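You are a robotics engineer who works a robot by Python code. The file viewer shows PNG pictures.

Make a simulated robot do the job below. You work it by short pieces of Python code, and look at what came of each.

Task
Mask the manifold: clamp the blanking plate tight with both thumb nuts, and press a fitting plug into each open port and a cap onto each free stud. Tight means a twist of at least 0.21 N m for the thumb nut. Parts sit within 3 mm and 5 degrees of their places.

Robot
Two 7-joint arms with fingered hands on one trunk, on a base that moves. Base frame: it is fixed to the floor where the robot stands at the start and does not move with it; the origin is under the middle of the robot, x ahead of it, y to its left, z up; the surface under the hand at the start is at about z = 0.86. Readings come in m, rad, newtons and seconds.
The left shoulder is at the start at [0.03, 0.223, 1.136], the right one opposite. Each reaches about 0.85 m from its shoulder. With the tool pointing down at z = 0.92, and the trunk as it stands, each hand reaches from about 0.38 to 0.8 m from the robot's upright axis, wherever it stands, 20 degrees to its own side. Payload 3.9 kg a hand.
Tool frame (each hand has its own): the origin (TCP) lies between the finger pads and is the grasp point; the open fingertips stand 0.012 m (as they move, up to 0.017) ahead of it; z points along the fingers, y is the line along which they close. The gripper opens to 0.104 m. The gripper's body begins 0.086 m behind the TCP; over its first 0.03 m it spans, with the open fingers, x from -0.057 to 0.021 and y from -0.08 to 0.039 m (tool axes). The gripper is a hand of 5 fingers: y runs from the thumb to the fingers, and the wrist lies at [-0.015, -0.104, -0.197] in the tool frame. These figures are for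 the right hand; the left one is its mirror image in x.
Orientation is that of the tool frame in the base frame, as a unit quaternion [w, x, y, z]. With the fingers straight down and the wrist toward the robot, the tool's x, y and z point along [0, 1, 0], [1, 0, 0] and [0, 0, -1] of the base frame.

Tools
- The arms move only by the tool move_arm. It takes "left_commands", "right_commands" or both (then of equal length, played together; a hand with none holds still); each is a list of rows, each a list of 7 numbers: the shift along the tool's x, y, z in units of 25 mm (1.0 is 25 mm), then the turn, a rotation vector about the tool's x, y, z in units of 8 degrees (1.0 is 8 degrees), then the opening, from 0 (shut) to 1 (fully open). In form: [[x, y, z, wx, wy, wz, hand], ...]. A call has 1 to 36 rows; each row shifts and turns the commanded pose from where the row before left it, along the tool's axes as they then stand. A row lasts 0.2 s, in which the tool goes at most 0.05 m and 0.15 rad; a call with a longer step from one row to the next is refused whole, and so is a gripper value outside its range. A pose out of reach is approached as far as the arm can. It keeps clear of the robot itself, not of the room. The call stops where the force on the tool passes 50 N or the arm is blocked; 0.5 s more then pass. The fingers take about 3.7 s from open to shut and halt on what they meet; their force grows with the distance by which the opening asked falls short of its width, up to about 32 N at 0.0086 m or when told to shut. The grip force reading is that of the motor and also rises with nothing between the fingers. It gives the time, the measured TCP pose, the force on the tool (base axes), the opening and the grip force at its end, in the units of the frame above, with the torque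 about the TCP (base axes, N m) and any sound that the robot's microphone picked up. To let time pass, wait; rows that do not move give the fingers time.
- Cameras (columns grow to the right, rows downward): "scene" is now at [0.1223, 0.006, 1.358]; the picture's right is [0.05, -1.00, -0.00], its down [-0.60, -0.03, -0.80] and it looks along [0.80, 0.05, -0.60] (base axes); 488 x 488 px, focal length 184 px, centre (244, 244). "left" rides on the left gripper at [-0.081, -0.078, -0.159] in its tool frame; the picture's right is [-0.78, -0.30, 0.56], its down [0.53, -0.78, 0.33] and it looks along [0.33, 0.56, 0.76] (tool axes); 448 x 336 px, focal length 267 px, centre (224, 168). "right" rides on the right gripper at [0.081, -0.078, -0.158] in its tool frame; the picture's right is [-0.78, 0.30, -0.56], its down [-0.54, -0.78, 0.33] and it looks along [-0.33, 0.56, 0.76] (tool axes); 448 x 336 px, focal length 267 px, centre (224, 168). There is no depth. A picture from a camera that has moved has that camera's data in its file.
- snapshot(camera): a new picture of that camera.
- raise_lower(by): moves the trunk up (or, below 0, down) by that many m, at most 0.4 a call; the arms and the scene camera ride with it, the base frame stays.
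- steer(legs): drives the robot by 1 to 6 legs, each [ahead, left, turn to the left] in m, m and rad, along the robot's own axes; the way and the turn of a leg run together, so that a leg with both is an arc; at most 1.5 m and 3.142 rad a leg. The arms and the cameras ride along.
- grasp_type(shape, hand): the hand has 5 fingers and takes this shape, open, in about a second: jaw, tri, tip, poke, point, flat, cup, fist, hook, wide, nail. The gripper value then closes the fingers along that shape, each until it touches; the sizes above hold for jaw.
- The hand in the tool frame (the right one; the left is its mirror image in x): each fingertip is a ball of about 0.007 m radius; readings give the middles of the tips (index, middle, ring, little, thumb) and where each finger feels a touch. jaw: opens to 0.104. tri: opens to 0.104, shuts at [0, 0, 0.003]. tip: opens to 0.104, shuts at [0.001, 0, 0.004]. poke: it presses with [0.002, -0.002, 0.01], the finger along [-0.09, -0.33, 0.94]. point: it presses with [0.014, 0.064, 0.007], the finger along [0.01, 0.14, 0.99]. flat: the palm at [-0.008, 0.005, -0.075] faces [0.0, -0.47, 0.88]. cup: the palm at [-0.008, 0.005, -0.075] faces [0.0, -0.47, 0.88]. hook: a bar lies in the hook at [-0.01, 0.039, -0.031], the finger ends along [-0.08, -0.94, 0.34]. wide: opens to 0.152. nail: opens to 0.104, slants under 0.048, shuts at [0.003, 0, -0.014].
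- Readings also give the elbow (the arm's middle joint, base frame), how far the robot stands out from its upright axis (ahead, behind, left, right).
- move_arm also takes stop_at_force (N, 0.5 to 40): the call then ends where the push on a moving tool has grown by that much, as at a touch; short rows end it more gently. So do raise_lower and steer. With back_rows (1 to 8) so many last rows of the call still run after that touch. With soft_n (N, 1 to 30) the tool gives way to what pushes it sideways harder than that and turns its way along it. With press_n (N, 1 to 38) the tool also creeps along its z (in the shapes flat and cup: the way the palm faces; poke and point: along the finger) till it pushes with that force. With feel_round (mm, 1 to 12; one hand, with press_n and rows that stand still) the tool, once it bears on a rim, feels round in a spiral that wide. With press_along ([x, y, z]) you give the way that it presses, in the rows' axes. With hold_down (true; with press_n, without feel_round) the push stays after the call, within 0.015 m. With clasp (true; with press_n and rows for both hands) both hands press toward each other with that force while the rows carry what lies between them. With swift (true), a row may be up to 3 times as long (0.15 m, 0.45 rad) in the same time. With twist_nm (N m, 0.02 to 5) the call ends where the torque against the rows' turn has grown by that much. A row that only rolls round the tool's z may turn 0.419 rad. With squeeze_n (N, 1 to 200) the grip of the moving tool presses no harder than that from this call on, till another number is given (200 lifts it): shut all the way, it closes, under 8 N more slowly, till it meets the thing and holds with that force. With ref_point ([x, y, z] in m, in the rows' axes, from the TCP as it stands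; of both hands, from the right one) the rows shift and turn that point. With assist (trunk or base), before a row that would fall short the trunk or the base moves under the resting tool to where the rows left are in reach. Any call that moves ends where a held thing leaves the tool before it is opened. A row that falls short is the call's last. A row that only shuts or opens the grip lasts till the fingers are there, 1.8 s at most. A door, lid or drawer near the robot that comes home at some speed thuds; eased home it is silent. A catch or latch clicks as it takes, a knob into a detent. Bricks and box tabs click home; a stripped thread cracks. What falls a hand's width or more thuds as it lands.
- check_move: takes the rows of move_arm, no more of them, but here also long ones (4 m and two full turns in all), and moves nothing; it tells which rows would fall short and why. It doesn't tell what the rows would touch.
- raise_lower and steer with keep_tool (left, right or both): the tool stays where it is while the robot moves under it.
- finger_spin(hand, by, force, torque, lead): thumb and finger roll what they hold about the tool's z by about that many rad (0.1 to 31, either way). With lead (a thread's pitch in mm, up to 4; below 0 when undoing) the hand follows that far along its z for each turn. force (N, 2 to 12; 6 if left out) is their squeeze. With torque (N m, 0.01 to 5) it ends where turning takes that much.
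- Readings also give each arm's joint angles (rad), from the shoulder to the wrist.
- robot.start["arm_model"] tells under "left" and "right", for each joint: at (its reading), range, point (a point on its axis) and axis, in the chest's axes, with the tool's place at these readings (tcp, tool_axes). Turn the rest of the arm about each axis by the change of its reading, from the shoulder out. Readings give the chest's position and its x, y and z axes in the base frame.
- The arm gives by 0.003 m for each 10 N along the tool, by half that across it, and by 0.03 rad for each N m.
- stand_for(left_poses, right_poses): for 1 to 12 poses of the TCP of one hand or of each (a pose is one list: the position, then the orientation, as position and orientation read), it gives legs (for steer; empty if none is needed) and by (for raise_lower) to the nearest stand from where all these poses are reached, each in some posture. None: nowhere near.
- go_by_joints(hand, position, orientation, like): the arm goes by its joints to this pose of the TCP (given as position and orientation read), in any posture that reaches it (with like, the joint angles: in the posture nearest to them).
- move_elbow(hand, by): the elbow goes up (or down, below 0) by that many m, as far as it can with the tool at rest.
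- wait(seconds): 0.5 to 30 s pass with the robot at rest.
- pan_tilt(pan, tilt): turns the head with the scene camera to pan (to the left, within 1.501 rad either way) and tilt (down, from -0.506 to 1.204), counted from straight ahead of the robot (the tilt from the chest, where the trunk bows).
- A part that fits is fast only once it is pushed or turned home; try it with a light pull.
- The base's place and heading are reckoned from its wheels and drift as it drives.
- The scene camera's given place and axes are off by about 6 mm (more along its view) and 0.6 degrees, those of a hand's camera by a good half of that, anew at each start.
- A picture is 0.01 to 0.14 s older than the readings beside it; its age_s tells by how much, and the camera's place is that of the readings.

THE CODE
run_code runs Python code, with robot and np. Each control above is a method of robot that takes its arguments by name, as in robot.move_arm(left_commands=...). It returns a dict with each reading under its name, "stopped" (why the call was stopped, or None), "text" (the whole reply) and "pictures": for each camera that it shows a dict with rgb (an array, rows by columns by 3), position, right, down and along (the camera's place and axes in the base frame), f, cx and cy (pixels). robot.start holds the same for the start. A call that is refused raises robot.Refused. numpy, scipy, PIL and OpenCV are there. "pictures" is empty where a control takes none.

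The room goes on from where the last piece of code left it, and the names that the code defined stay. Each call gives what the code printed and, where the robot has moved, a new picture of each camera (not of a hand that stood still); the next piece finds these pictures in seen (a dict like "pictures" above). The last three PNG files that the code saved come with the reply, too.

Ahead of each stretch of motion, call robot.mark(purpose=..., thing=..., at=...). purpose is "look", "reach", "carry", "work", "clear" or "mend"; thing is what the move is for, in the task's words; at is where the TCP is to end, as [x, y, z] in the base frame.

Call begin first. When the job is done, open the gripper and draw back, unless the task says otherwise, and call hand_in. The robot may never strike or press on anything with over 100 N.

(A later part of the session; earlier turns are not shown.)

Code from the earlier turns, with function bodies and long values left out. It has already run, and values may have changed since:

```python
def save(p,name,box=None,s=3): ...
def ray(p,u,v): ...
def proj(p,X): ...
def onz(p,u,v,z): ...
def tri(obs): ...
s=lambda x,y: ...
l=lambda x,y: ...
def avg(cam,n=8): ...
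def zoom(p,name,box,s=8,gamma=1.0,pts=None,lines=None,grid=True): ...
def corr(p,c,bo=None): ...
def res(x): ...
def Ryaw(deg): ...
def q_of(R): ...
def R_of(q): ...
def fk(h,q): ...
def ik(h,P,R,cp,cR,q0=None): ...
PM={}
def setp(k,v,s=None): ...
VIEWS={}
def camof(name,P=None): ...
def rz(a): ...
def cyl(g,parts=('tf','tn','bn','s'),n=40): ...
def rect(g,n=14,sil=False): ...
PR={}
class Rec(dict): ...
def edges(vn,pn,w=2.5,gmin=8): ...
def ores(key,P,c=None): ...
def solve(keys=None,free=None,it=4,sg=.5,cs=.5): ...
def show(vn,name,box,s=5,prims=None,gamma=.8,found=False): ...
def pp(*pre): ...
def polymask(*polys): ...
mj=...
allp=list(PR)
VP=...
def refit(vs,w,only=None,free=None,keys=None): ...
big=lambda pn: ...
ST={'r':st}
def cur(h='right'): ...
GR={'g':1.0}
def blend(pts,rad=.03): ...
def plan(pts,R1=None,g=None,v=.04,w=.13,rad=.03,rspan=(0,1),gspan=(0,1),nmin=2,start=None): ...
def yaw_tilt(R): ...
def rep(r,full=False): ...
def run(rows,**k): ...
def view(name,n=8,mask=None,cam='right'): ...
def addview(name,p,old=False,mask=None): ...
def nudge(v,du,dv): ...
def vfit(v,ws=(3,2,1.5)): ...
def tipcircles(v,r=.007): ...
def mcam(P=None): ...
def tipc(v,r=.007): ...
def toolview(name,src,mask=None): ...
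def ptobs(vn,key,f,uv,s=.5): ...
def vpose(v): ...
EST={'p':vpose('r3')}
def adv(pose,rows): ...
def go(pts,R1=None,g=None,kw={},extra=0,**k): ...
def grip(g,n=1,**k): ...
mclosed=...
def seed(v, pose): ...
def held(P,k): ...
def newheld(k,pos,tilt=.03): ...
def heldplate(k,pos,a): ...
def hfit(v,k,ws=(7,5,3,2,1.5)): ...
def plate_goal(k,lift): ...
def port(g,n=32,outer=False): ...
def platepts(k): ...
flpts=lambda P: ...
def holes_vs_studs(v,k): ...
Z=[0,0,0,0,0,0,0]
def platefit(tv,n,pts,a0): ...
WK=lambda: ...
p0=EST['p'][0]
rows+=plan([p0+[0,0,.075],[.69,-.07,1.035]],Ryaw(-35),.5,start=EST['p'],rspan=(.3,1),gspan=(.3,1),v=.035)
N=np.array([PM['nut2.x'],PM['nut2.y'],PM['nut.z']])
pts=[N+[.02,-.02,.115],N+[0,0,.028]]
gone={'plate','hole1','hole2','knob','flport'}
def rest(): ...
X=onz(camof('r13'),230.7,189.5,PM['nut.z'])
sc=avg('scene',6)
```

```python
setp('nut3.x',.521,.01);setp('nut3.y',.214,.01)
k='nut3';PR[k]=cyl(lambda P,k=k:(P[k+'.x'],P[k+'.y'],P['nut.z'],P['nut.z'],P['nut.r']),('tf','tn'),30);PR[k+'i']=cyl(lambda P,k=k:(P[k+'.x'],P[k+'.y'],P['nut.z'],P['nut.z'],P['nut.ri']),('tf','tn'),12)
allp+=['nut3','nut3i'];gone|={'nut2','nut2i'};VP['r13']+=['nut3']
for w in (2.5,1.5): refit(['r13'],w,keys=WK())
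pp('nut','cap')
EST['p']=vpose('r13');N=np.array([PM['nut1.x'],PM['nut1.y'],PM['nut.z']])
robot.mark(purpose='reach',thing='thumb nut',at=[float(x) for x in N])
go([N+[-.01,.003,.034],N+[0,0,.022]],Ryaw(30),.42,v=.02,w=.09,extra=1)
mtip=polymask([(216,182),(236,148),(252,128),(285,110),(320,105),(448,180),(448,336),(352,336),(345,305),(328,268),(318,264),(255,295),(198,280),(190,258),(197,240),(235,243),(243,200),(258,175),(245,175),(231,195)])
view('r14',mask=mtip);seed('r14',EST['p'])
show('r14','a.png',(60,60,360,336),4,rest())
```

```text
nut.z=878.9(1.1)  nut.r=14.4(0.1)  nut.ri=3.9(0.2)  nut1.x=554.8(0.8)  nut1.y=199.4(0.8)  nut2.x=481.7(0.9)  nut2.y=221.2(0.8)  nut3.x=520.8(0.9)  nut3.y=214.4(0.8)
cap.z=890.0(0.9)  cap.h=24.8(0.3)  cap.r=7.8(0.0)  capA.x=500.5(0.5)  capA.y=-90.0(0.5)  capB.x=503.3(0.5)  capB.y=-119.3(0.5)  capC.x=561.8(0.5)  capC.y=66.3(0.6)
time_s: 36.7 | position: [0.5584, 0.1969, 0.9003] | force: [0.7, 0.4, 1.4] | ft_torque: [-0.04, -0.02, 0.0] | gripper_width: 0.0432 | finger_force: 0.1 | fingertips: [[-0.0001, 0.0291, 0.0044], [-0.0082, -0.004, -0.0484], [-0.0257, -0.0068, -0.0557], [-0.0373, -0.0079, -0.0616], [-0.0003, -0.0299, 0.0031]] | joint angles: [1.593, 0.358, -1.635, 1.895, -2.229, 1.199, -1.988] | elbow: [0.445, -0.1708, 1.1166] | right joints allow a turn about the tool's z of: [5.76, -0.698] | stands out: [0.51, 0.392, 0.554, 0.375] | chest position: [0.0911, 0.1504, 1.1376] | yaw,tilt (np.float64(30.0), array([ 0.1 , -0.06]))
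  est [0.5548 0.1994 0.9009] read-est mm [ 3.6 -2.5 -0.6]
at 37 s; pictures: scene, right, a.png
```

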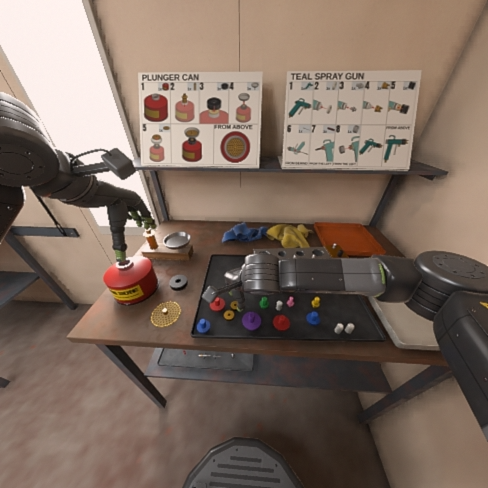

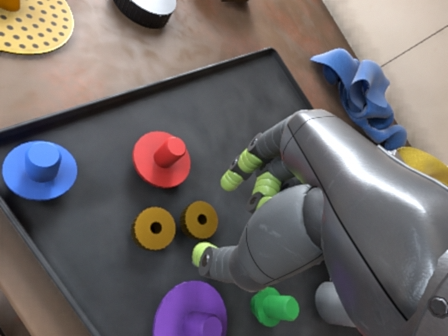

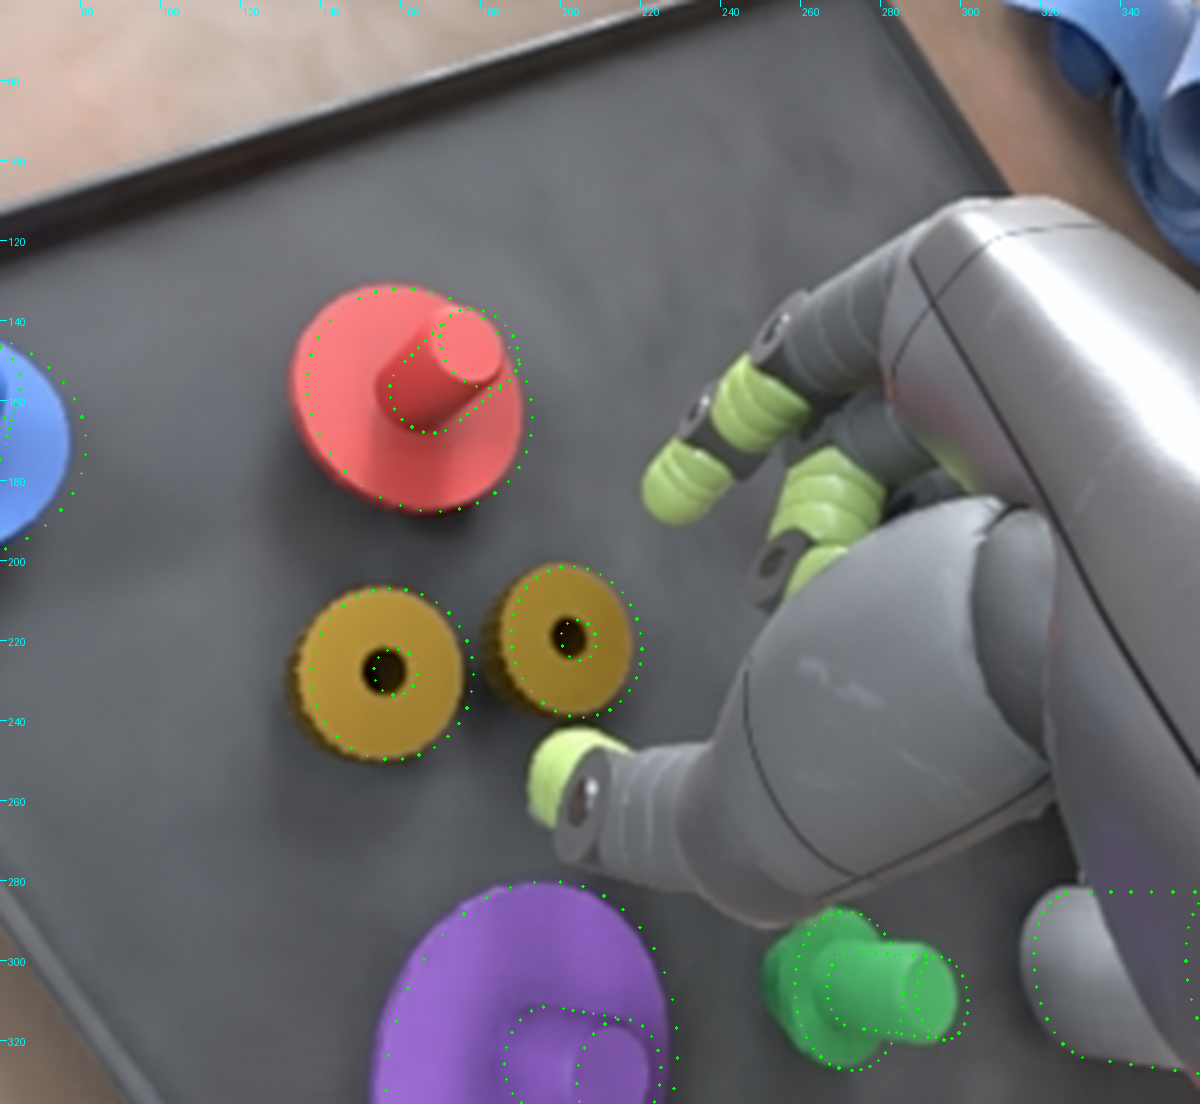

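```python
VP['r14']=['redLF','redLS','blueLF','blueLS','nut1','nut1i','nut3','nut3i','purpleF','greenF','greenS']
nudge('r14',-3,-.5);print(vfit('r14'))
for w in (2,1.5): print(refit(['r14'],w,keys=WK()))
EST['p']=vpose('r14');print(EST['p'][0],yaw_tilt(EST['p'][1]));pp('nut','right')
N=np.array([PM['nut1.x'],PM['nut1.y'],PM['nut.z']]);print('in tool',EST['p'][1].T@(N-EST['p'][0]))
go([N+[0,0,.012],N+[0,0,-.001]],Ryaw(30),.38,v=.005,gspan=(0,.3),kw=dict(stop_at_force=3),extra=1)
view('r15',mask=mtip|mclosed);seed('r15',EST['p']);VP['r15']=['redLF','redLS','blueLF','blueLS','nut1i','nut3','nut3i','purpleF','greenF','greenS'];print(vfit('r15'))
t_,Rt=vpose('r15');print(t_,'nut in tool',Rt.T@(N-t_))
show('r15','a.png',(130,130,300,290),6,['nut1','nut1i','nut3','nut3i','redLF'])
```

```text
0.32743378928040034
0.14977516555998657
0.1502414513196976
[0.5566 0.1983 0.901 ] (np.float64(29.91), array([ 0.14, -0.07]))
nut.z=879.2(1.0)  nut.r=14.4(0.1)  nut.ri=4.0(0.1)  nut1.x=554.9(0.7)  nut1.y=199.9(0.7)  nut2.x=481.7(0.8)  nut2.y=221.8(0.7)  nut3.x=520.8(0.7)  nut3.y=214.7(0.7)
right.c0=0.7(0.4)  right.c1=1.8(0.4)  right.c2=2.5(1.0)  right.c3=-3.8(1.3)  right.c4=-1.9(1.2)  right.c5=2.2(1.5)
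in tool [ 0.0023 -0.0007  0.0218]
time_s: 38.5 | position: [0.5534, 0.2001, 0.8777] | force: [-0.5, 0.4, -0.6] | ft_torque: [0.01, 0.01, 0.02] | gripper_width: 0.0392 | finger_force: 0.1 | fingertips: [[-0.0004, 0.0268, 0.0046], [-0.0094, -0.0045, -0.0469], [-0.0255, -0.0068, -0.0557], [-0.0363, -0.0082, -0.0623], [0.0001, -0.027, 0.0036]] | joint angles: [1.553, 0.346, -1.663, 1.88, -2.272, 1.173, -1.976] | elbow: [0.4447, -0.1655, 1.1039] | right joints allow a turn about the tool's z of: [5.585, -0.698] | stands out: [0.508, 0.392, 0.554, 0.373] | chest position: [0.0911, 0.1505, 1.1376] | yaw,tilt (np.float64(30.41), array([-0.47, -0.13]))
  est [0.5549 0.1999 0.8782] read-est mm [-1.5  0.2 -0.5]
0.24709310081897878
[0.5537 0.2012 0.8772] nut in tool [-0.0016  0.0004 -0.002 ]
at 39 s; pictures: scene, right, a.png
```

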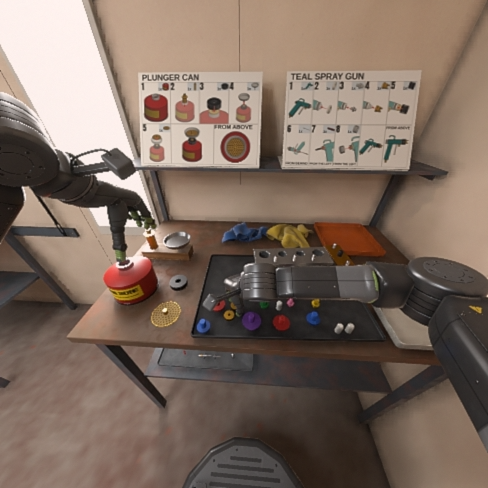

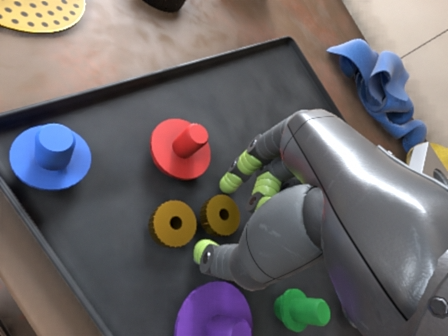

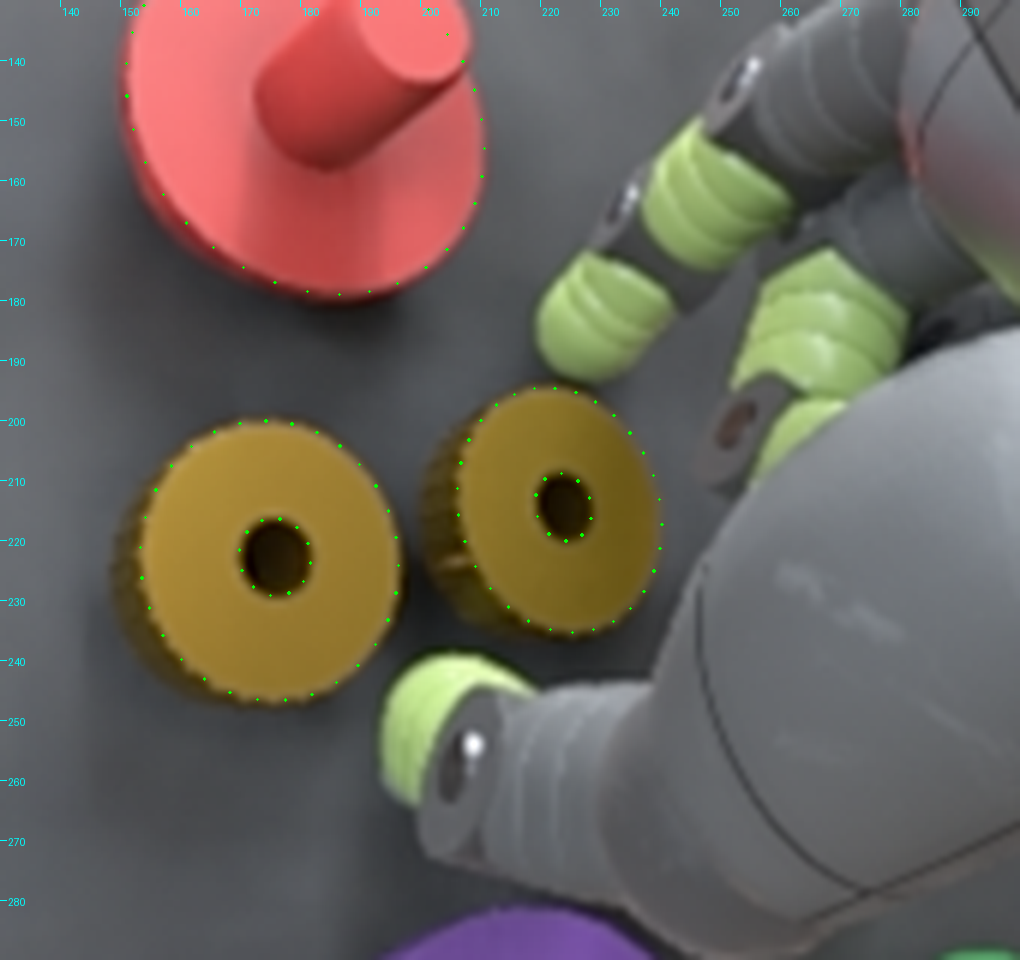

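```python
EST['p']=vpose('r15')
rows=[[-.05,.01,-.025,0,0,0,.34],[0,0,0,0,0,0,0],Z,Z]
run(rows,squeeze_n=6);EST['p']=adv(EST['p'],rows)
view('r16',mask=mtip|mclosed);seed('r16',EST['p']);VP['r16']=[k for k in VP['r15'] if k!='nut1i'];print(vfit('r16'))
t_,Rt=vpose('r16');print(t_,'nut in tool',Rt.T@(N-t_))
show('r16','a.png',(160,160,280,280),8,['nut1','nut1i','nut3','nut3i','redLF'])
```

```text
time_s: 40.6 | position: [0.555, 0.2011, 0.8782] | force: [0.5, -0.2, 0.0] | mean force: [-0.13, -0.14, 0.23] | ft_torque: [-0.02, -0.02, -0.02] | gripper_width: 0.0245 | finger_force: 6.2 | fingertips: [[0.0011, 0.0203, 0.0035], [-0.0096, -0.0042, -0.0558], [-0.0249, -0.0065, -0.0635], [-0.0357, -0.0085, -0.0684], [-0.0007, -0.0181, 0.003]] | touch: [[0.0008, 0.0143, 0.004], -, -, -, [-0.0009, -0.0135, 0.0027]] | joint angles: [1.555, 0.351, -1.662, 1.88, -2.267, 1.173, -1.981] | elbow: [0.4461, -0.1664, 1.107] | right joints allow a turn about the tool's z of: [5.585, -0.698] | stands out: [0.509, 0.392, 0.554, 0.374] | chest position: [0.0911, 0.1505, 1.1376] | yaw,tilt (np.float64(30.41), array([-0.47, -0.13]))
0.24154386174140885
[0.5547 0.1999 0.8785] nut in tool [-0.0001  0.0002 -0.0007]
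at 41 s; pictures: scene, right, a.png
```

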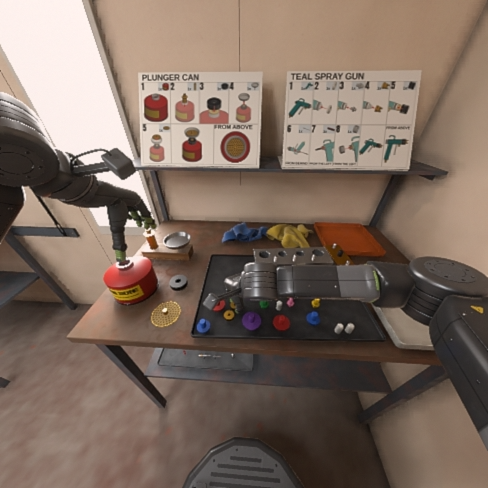

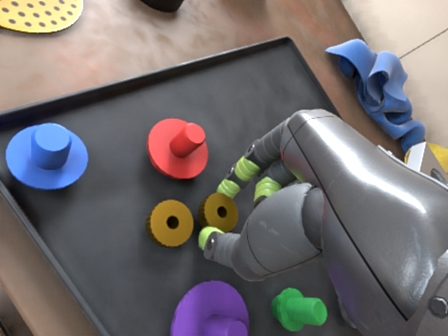

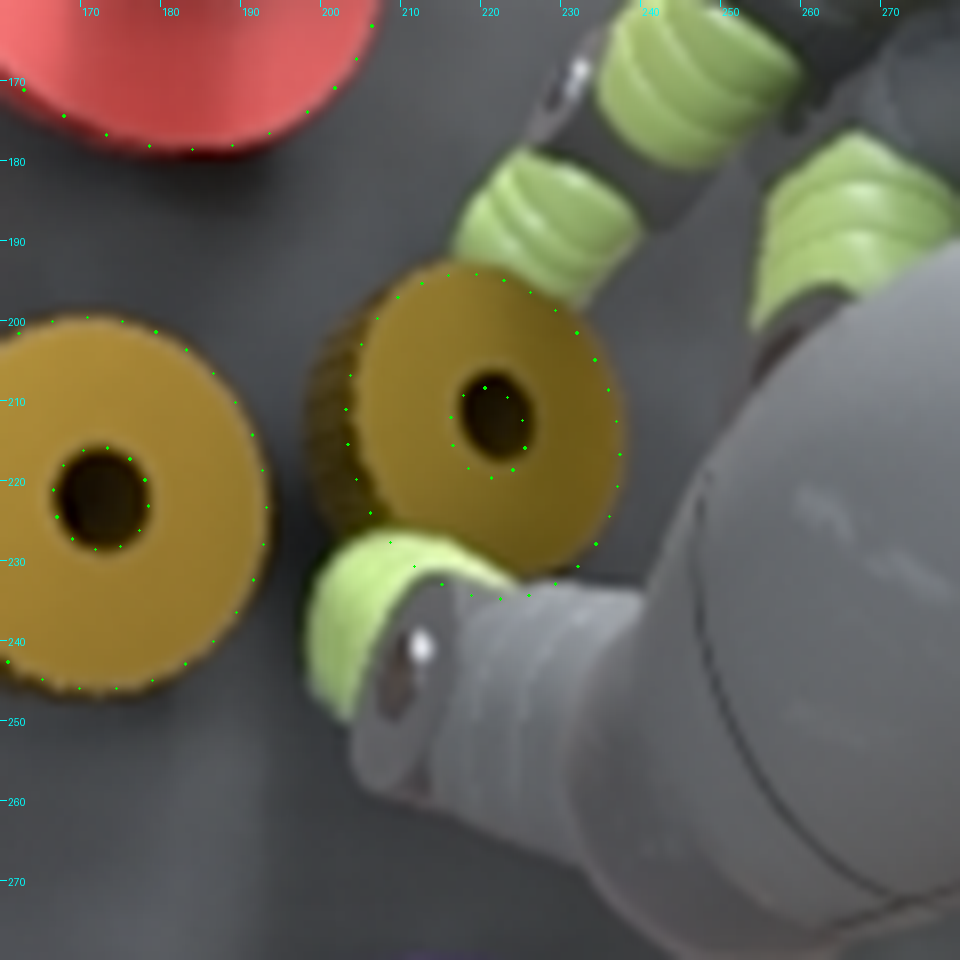

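```python
def heldnut(k,pos=(0,.0015,-.0007)):
    newheld(k,pos,.05)
    PR[k]=cyl(lambda P:(0,0,0,0,P['nut.r'],*held(P,k)),('tf','tn'),48)
    PR[k+'i']=cyl(lambda P:(0,0,0,0,P['nut.ri'],*held(P,k)),('tf','tn'),16)
mnut=polymask([(214,193),(236,148),(252,128),(285,110),(320,105),(448,180),(448,336),(352,336),(345,305),(328,268),(318,264),(255,285),(202,262),(196,240),(203,224),(214,224),(226,231),(240,233),(247,200),(258,175),(245,185),(233,201),(222,194)])
toolview('T16','r16',mnut);heldnut('h16');VP['T16']=['h16','h16i'];print(hfit('T16','h16',(3,2,1.5)));pp('h16')
def stud(k,h=None): return rz(PM['m.a'])@[PM[k+'.u'],PM[k+'.w'],h or PM['fs.h']]+[PM['f.x'],PM['f.y'],PM['f.z']]
SF=stud('fsF',.025);print(SF)
EST['p']=vpose('r16');p0=EST['p'][0]
pts=[p0+[0,0,.085],[.60,.12,1.02],SF+[-.01,.012,.065],SF+[0,0,.024]]
print(robot.check_move(right_commands=plan(pts,Ryaw(-30),0,start=EST['p'],rad=.05,rspan=(.15,.9),v=.03))['text'])
robot.mark(purpose='carry',thing='thumb nut',at=[float(x) for x in SF+[0,0,.01]])
go(pts,Ryaw(-30),0,rad=.05,rspan=(.15,.9),v=.03,extra=1)
view('r17',mask=mnut|polymask([(196,200),(215,188),(242,205),(240,235),(198,235)]));seed('r17',EST['p']);gone|={'nut1','nut1i'}
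show('r17','a.png',(60,130,300,336),5,rest()+['fsF','fsN'])
```

```text
0.12179856088326553
h16.x=0.0(0.7)  h16.y=1.7(0.8)  h16.z=-1.2(1.5)  h16.rx=-2.5(25.5)  h16.ry=6.4(25.6)
[ 0.784  -0.1481  0.9601]
every row is in reach
right fingertips at the last pose, as now bent (base frame): [[0.802, -0.16, 0.979], [0.776, -0.156, 1.039], [0.765, -0.169, 1.046], [0.758, -0.178, 1.051], [0.768, -0.141, 0.98]]
time_s: 45.1 | position: [0.784, -0.1525, 0.982] | force: [0.0, 0.2, -0.7] | ft_torque: [0.0, -0.04, 0.0] | gripper_width: 0.0245 | finger_force: 5.8 | fingertips: [[0.001, 0.0185, 0.0039], [-0.0095, -0.0028, -0.0589], [-0.0244, -0.004, -0.0656], [-0.0368, -0.006, -0.0722], [-0.0007, -0.019, 0.0031]] | touch: [[0.0014, 0.0149, 0.0042], -, -, -, [-0.002, -0.0127, 0.0035]] | joint angles: [1.723, 0.607, -1.567, 1.114, -2.096, 1.316, -2.047] | elbow: [0.4118, -0.245, 1.1565] | right joints allow a turn about the tool's z of: [0.873, -0.698] | stands out: [0.729, 0.392, 0.553, 0.458] | chest position: [0.0914, 0.1483, 1.1365] | yaw,tilt (np.float64(-30.1), array([0.24, 0.27]))
  est [ 0.784  -0.1481  0.9841] read-est mm [ 0.  -4.4 -2.1]
at 45 s; pictures: scene, right, a.png
```

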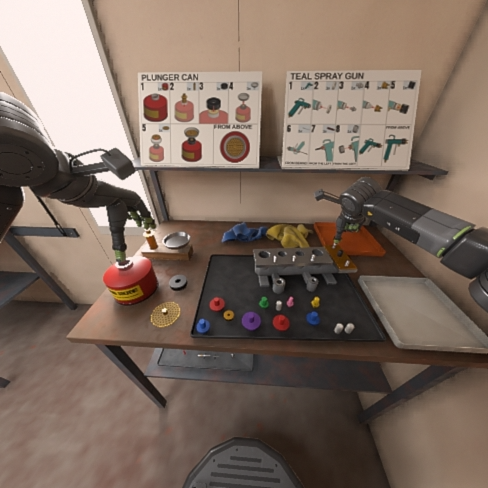

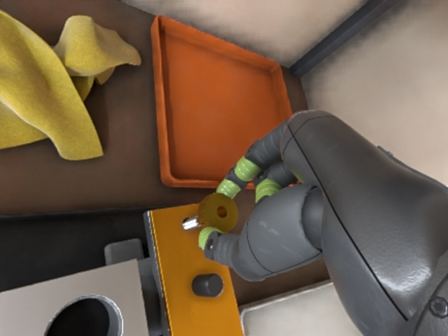

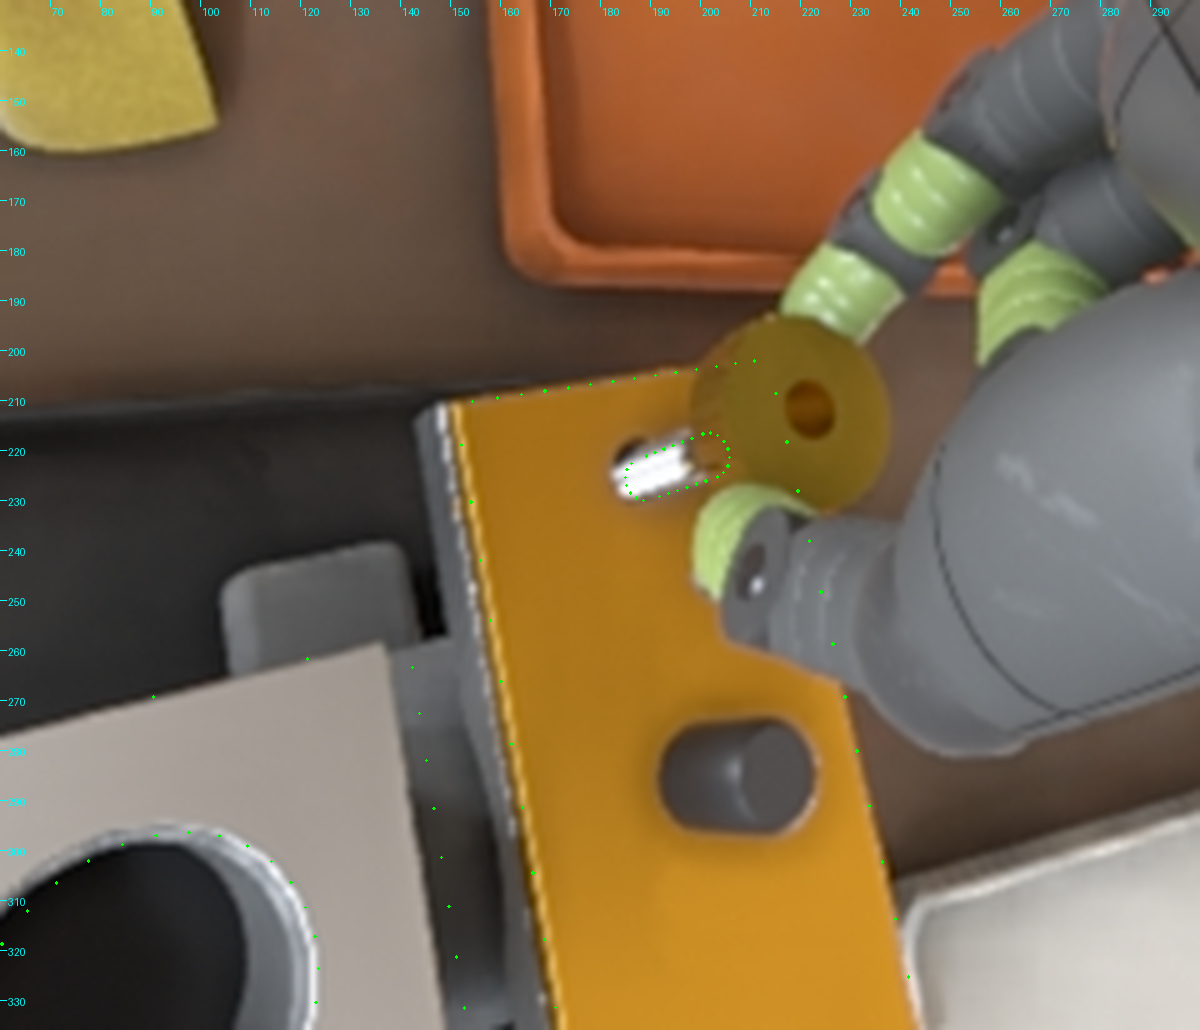

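```python
setp('q.x',PM['f.x'],.003);setp('q.y',PM['f.y'],.003);setp('q.t',.004,.001);setp('q.a',PM['m.a'],.03)
PR['plate2']=rect(lambda P:(P['q.x'],P['q.y'],P['f.z']+P['q.t'],P['q.a'],P['pl.hx'],P['pl.hy'],0),20)
PR['knob2']=cyl(lambda P:(P['q.x'],P['q.y'],P['f.z']+P['q.t'],P['f.z']+P['q.t']+P['kn.h'],P['kn.r']),('tf','bn','s'),24)
allp+=['plate2','knob2']
setp('fs.ht',.025,.002)
studtip=lambda k:(lambda P:rz(P['m.a'])@[P[k+'.u'],P[k+'.w'],P['fs.ht']]+[P['f.x'],P['f.y'],P['f.z']])
ptobs('r11','fsFt',studtip('fsF'),[(182,162.3)],.3)
VIEWS['r12']['mask']=polymask([(229,150),(250,125),(320,105),(448,180),(448,336),(360,336),(322,265),(190,325),(172,315),(176,290),(235,240),(245,222),(244,200),(258,170),(235,165)])
VP['r12']+=['plate2','knob2'];VIEWS['r11']['mask']=mclosed;VP['r11']+=['plate2']
refit(['r11','r12'],2,keys=WK())
VP['r17']=['top','p4','plate2','knob2'];nudge('r17',-3,0);PM['r17.v2']+=.002
ptobs('r17','flc',lambda P:flpts(P)[1:2],[(148.2,210.3)],.4)
print(vfit('r17',(5,4,3,2,1.5)))
for w in (1.5,1.5): print(refit(['r11','r12','r17'],w,keys=WK()))
toolview('T17','r17',mnut);heldnut('h17');VP['T17']=['h17','h17i'];print(hfit('T17','h17',(2,1.5)));pp('h17','fs','q.','f.')
t_,Rt=vpose('r17');print(t_,yaw_tilt(Rt));SF=studtip('fsF')(PM);print('stud tip',SF,'in tool',Rt.T@(SF-t_))
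show('r17','a.png',(100,170,260,336),7,VP['r17']+['fsF']);show('T17','b.png',(175,180,250,245),13,gamma=.6)
```

```text
0.24860229261240277
0.1544518902279144
0.15386656617192981
0.23368063252400756
h17.x=1.0(0.8)  h17.y=0.8(0.9)  h17.z=-3.0(1.7)  h17.rx=0.2(36.6)  h17.ry=1.5(34.9)
fs.r=3.5(0.1)  fs.h=22.6(0.2)  fsN.u=-48.2(0.5)  fsN.w=-0.5(0.3)  fsF.u=48.0(0.2)  fsF.w=-0.1(0.2)  fs.ht=23.7(0.5)
q.x=737.3(0.4)  q.y=-152.7(0.5)  q.t=5.9(0.3)  q.a=120.2(2.4)
f.x=736.3(0.4)  f.y=-153.8(0.5)  f.z=935.1(0.8)  f.hx=65.3(0.1)  f.hy=30.3(0.1)  f.r=20.3(0.1)  f.dz=-0.0(0.1)  f.cx=65.0(0.1)  f.cy=29.9(0.1)
[ 0.7839 -0.1515  0.9832] (np.float64(-30.19), array([0.25, 0.31]))
stud tip [ 0.784  -0.1482  0.9588] in tool [ 0.0027 -0.0016  0.0244]
at 45 s; pictures: a.png, b.png
```

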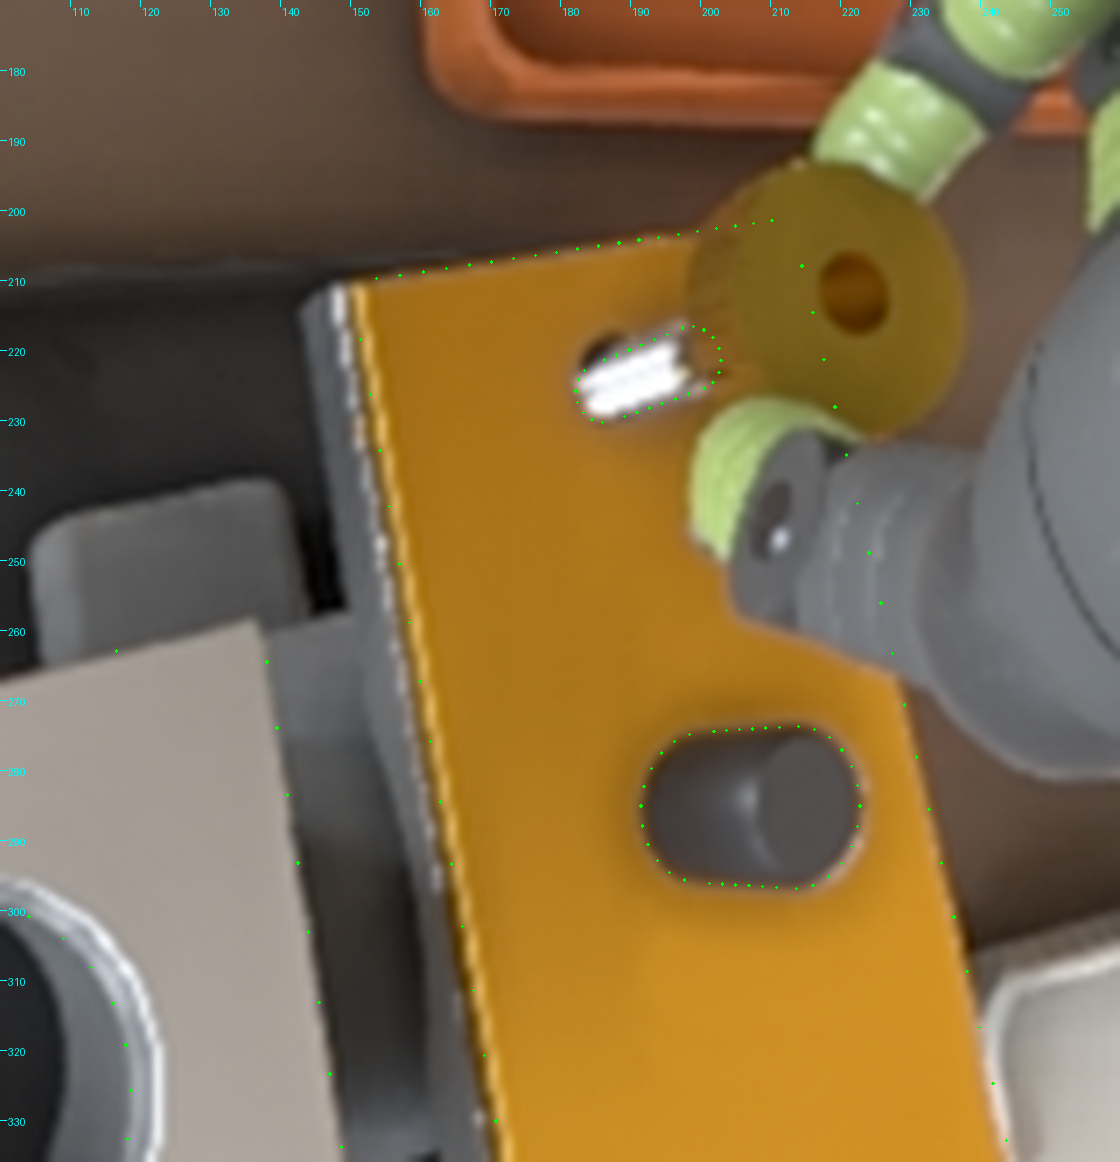

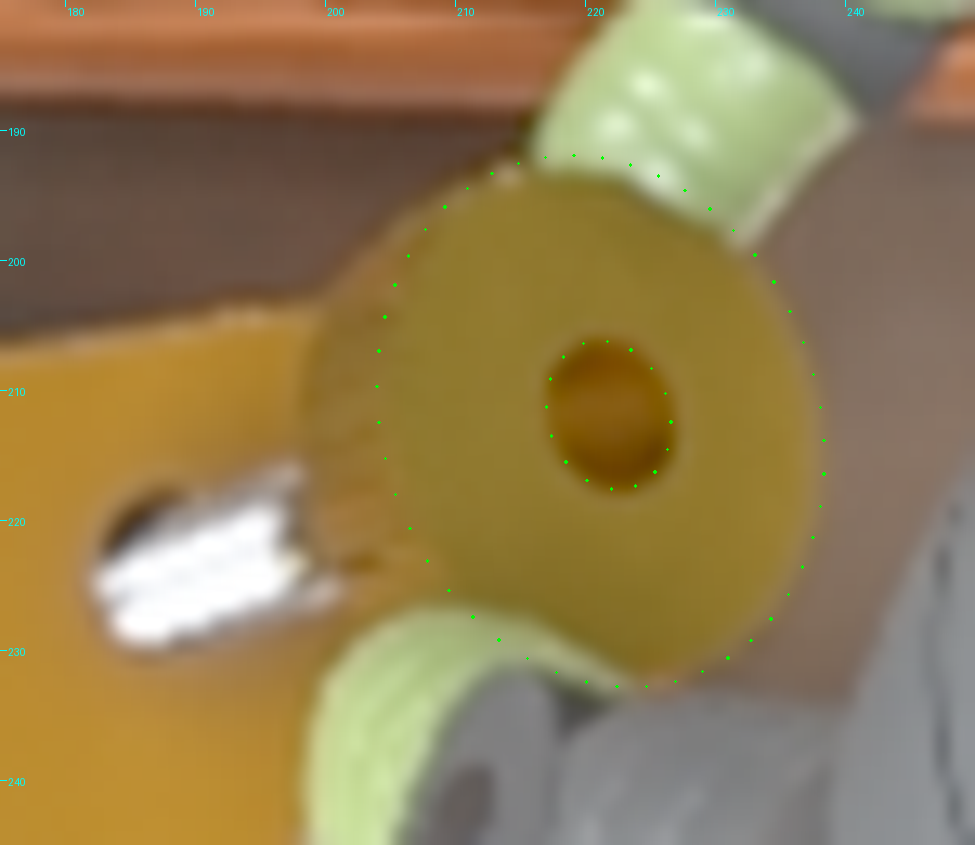

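```python
hn=np.array([0,.0015,-.001]);Rn=Ryaw(-30)
EST['p']=vpose('r17')
go([SF-Rn@hn+[0,0,.018]],Rn,0,v=.004,extra=1)
def look(v,prims,mask,ws=(3,2,1.5),n=8):
    view(v,n,mask=mask);seed(v,EST['p']);VP[v]=list(prims);e=vfit(v,ws);t_,Rt=vpose(v)
    print(v,'fit',round(e,2),t_,yaw_tilt(Rt),'seen-est mm',np.round((t_-EST['p'][0])*1000,1));return t_,Rt
t_,Rt=look('r18',VP['r17'],VIEWS['r17']['mask']);print('stud in tool',Rt.T@(SF-t_))
show('r18','a.png',(120,170,260,320),7,VP['r17']+['fsF'])
```

```text
time_s: 46.2 | position: [0.7828, -0.147, 0.9753] | force: [-1.2, 0.0, -0.5] | ft_torque: [-0.03, -0.05, -0.02] | gripper_width: 0.0245 | finger_force: 6.0 | fingertips: [[0.001, 0.0185, 0.0039], [-0.0095, -0.0028, -0.0589], [-0.0244, -0.004, -0.0656], [-0.0368, -0.006, -0.0722], [-0.0007, -0.019, 0.0031]] | touch: [[0.001, 0.0145, 0.0047], -, -, -, [-0.0014, -0.0124, 0.003]] | joint angles: [1.712, 0.606, -1.573, 1.129, -2.105, 1.314, -2.026] | elbow: [0.41, -0.2435, 1.1527] | right joints allow a turn about the tool's z of: [0.873, -0.698] | stands out: [0.727, 0.392, 0.553, 0.458] | chest position: [0.0913, 0.1483, 1.1365] | yaw,tilt (np.float64(-30.16), array([0.24, 0.27]))
  est [ 0.7827 -0.1474  0.9758] read-est mm [ 0.1  0.4 -0.5]
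r18 fit 0.13 [ 0.7826 -0.1465  0.9764] (np.float64(-30.19), array([0.21, 0.32])) seen-est mm [-0.1  0.9  0.6]
stud in tool [-0.0008  0.002   0.0176]
at 46 s; pictures: scene, right, a.png
```

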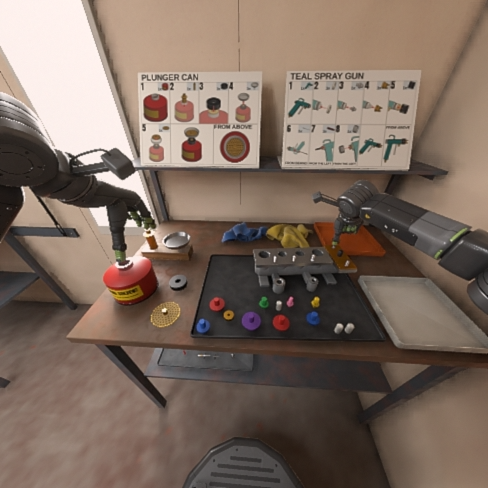

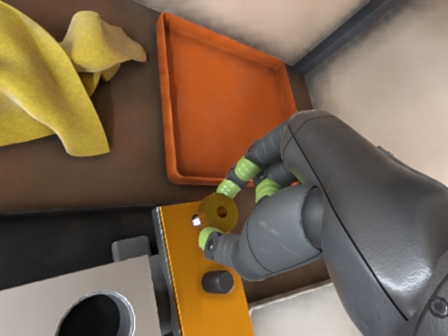

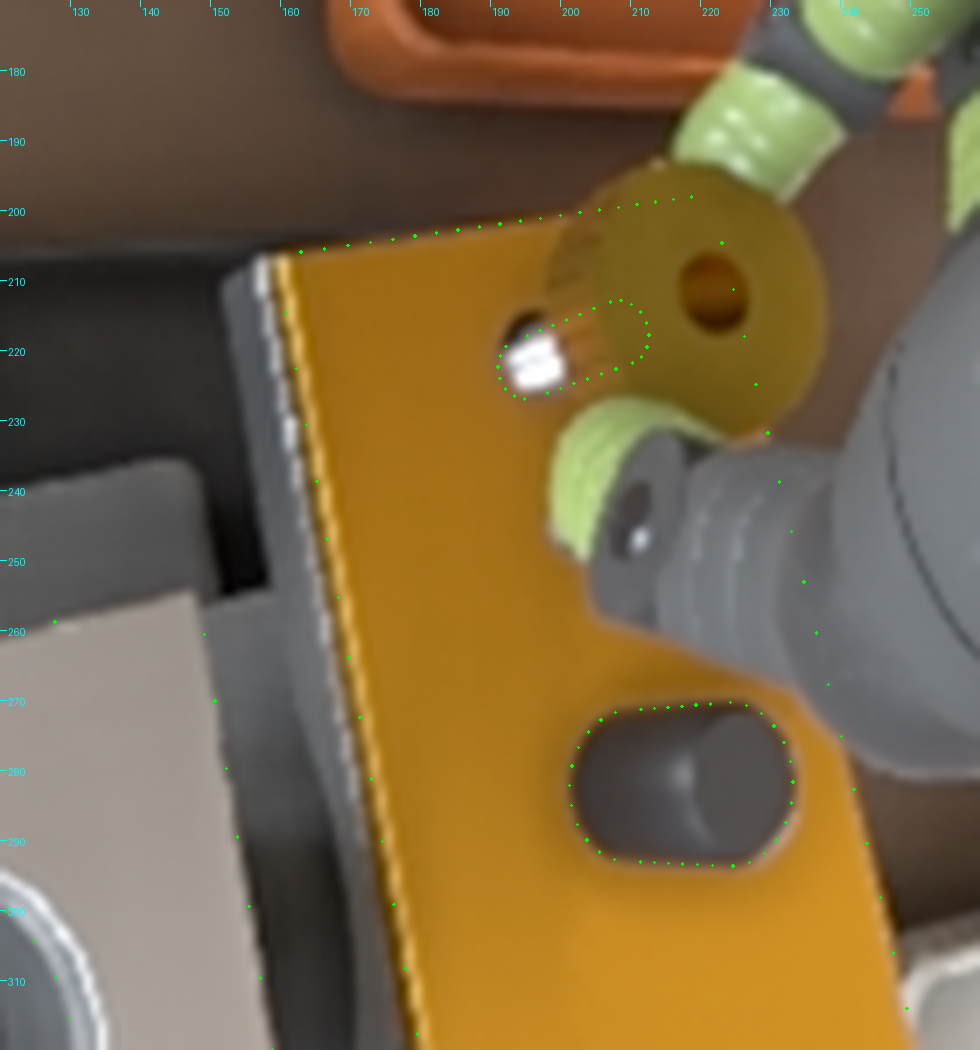

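```python
EST['p']=vpose('r18');B=SF-Rn@hn
rows=plan([B+[0,0,.0165]],Rn,0,start=EST['p'])
rows+=plan([B+[0,0,-.004]],Rn,0,start=adv(EST['p'],rows),v=.0015)
r=run(rows,stop_at_force=2.5);EST['p']=cur() if r['stopped'] else adv(EST['p'],rows)
t_,Rt=look('r19',VP['r17'],VIEWS['r17']['mask'],(4,3,2,1.5));print('stud in tool',Rt.T@(SF-t_))
toolview('T19','r19',mnut)
show('r19','a.png',(120,170,260,320),7,VP['r17']+['fsF']);show('T19','b.png',(175,180,250,245),13,['h16','h16i'],gamma=.6)
```

```text
time_s: 50.2 | position: [0.7828, -0.1487, 0.9565] | force: [-0.5, -1.2, 1.3] | ft_torque: [0.0, -0.01, 0.02] | gripper_width: 0.0247 | finger_force: 5.9 | fingertips: [[0.0013, 0.02, 0.0041], [-0.0095, -0.0028, -0.0589], [-0.0244, -0.004, -0.0656], [-0.0368, -0.006, -0.0722], [-0.0004, -0.0175, 0.0022]] | touch: [[0.0009, 0.0151, 0.0038], -, -, -, [-0.0011, -0.0134, 0.0024]] | joint angles: [1.684, 0.6, -1.583, 1.121, -2.117, 1.29, -2.026] | elbow: [0.4143, -0.243, 1.1489] | right joints allow a turn about the tool's z of: [0.873, -0.698] | stands out: [0.728, 0.392, 0.553, 0.457] | chest position: [0.091, 0.1483, 1.1365] | stopped in row 17 (right hand): the force on the tool changed by as much as was asked; the commanded pose now lies on the row's line, as far along as the tool got | yaw,tilt (np.float64(-29.59), array([-0.4 , -0.23]))
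r19 fit 0.24 [ 0.7829 -0.1472  0.958 ] (np.float64(-29.67), array([-0.34, -0.2 ])) seen-est mm [0.1 1.5 1.5]
stud in tool [-0.0003  0.0014 -0.0008]
at 50 s; pictures: scene, right, a.png, b.png
```

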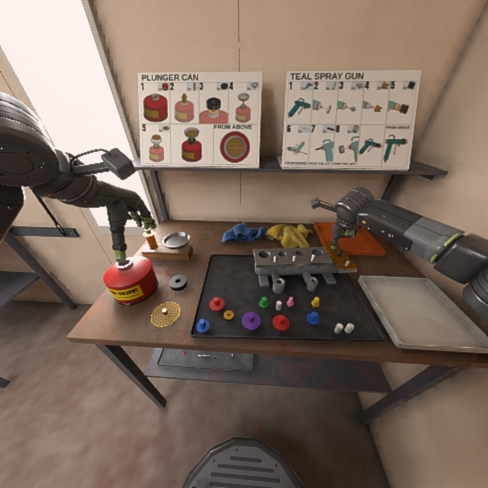

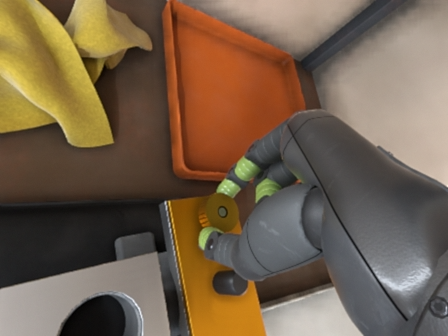

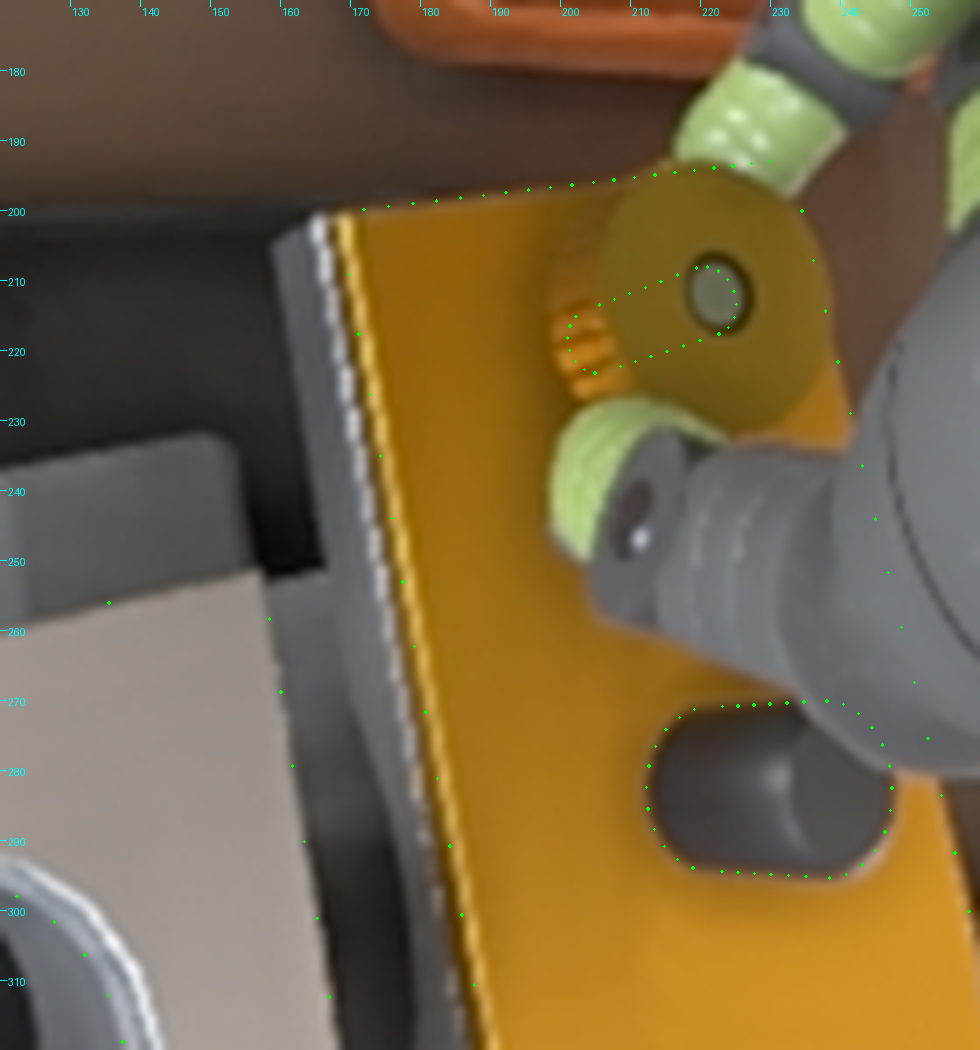

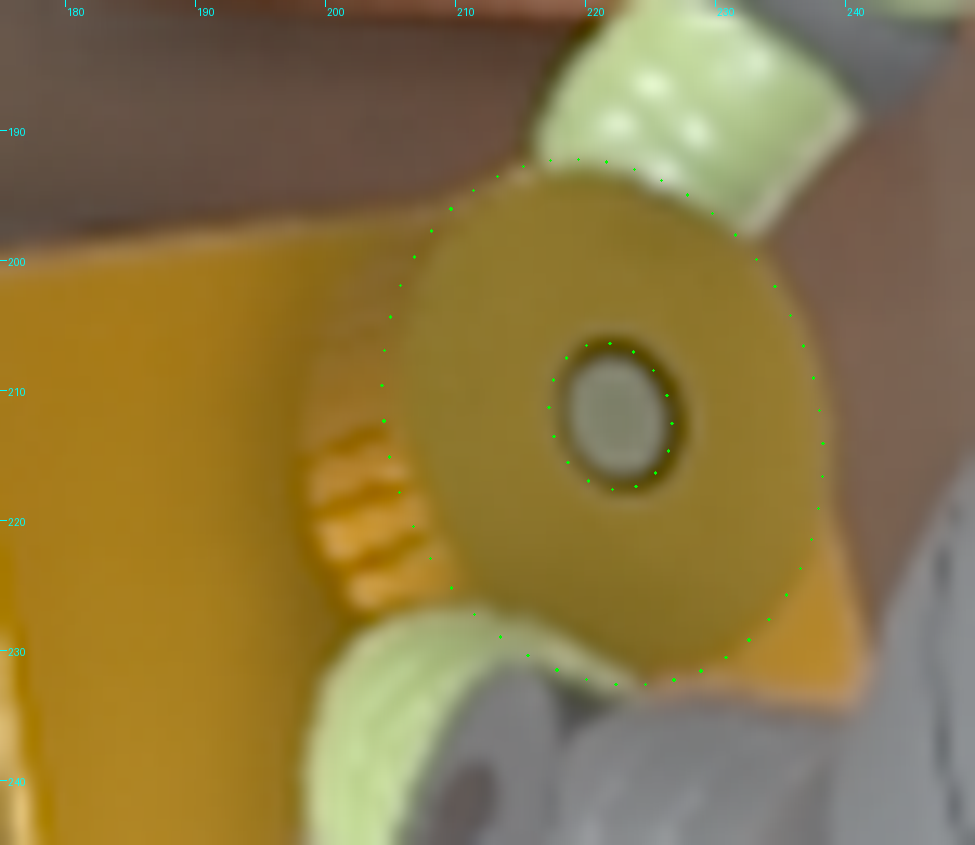

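```python
robot.mark(purpose='work',thing='thumb nut',at=[float(x) for x in t_-[0,0,.004]])
r=rep(robot.finger_spin(hand='right',by=6.28,force=6,torque=.27,lead=1.25))
EST['p']=cur()
t_,Rt=look('r20',VP['r17'],VIEWS['r17']['mask'],(4,3,2,1.5));print('stud in tool',Rt.T@(SF-t_))
show('r20','a.png',(150,170,260,300),9,VP['r17']+['fsF'],gamma=.6)
```

```text
time_s: 68.7 | position: [0.782, -0.1483, 0.9555] | force: [-0.9, -0.5, -0.1] | ft_torque: [-0.01, 0.0, 0.01] | gripper_width: 0.0323 | finger_force: 0.1 | fingertips: [[0.0087, 0.0231, 0.0033], [-0.0095, -0.0029, -0.0522], [-0.0255, -0.0068, -0.059], [-0.0364, -0.0063, -0.0661], [-0.0084, -0.0214, 0.0024]] | joint angles: [1.684, 0.602, -1.585, 1.124, -2.117, 1.29, -2.025] | elbow: [0.4113, -0.2441, 1.1438] | stands out: [0.734, 0.392, 0.553, 0.458] | chest position: [0.0913, 0.1484, 1.1365] | fingers rolled: 6.231 | strokes: 9 | yaw,tilt (np.float64(-29.59), array([-0.4 , -0.23]))
r20 fit 0.14 [ 0.7826 -0.1474  0.9568] (np.float64(-29.61), array([-0.37, -0.26])) seen-est mm [0.6 0.9 1.3]
stud in tool [-0.      0.0016 -0.002 ]
at 69 s; pictures: scene, right, a.png
```

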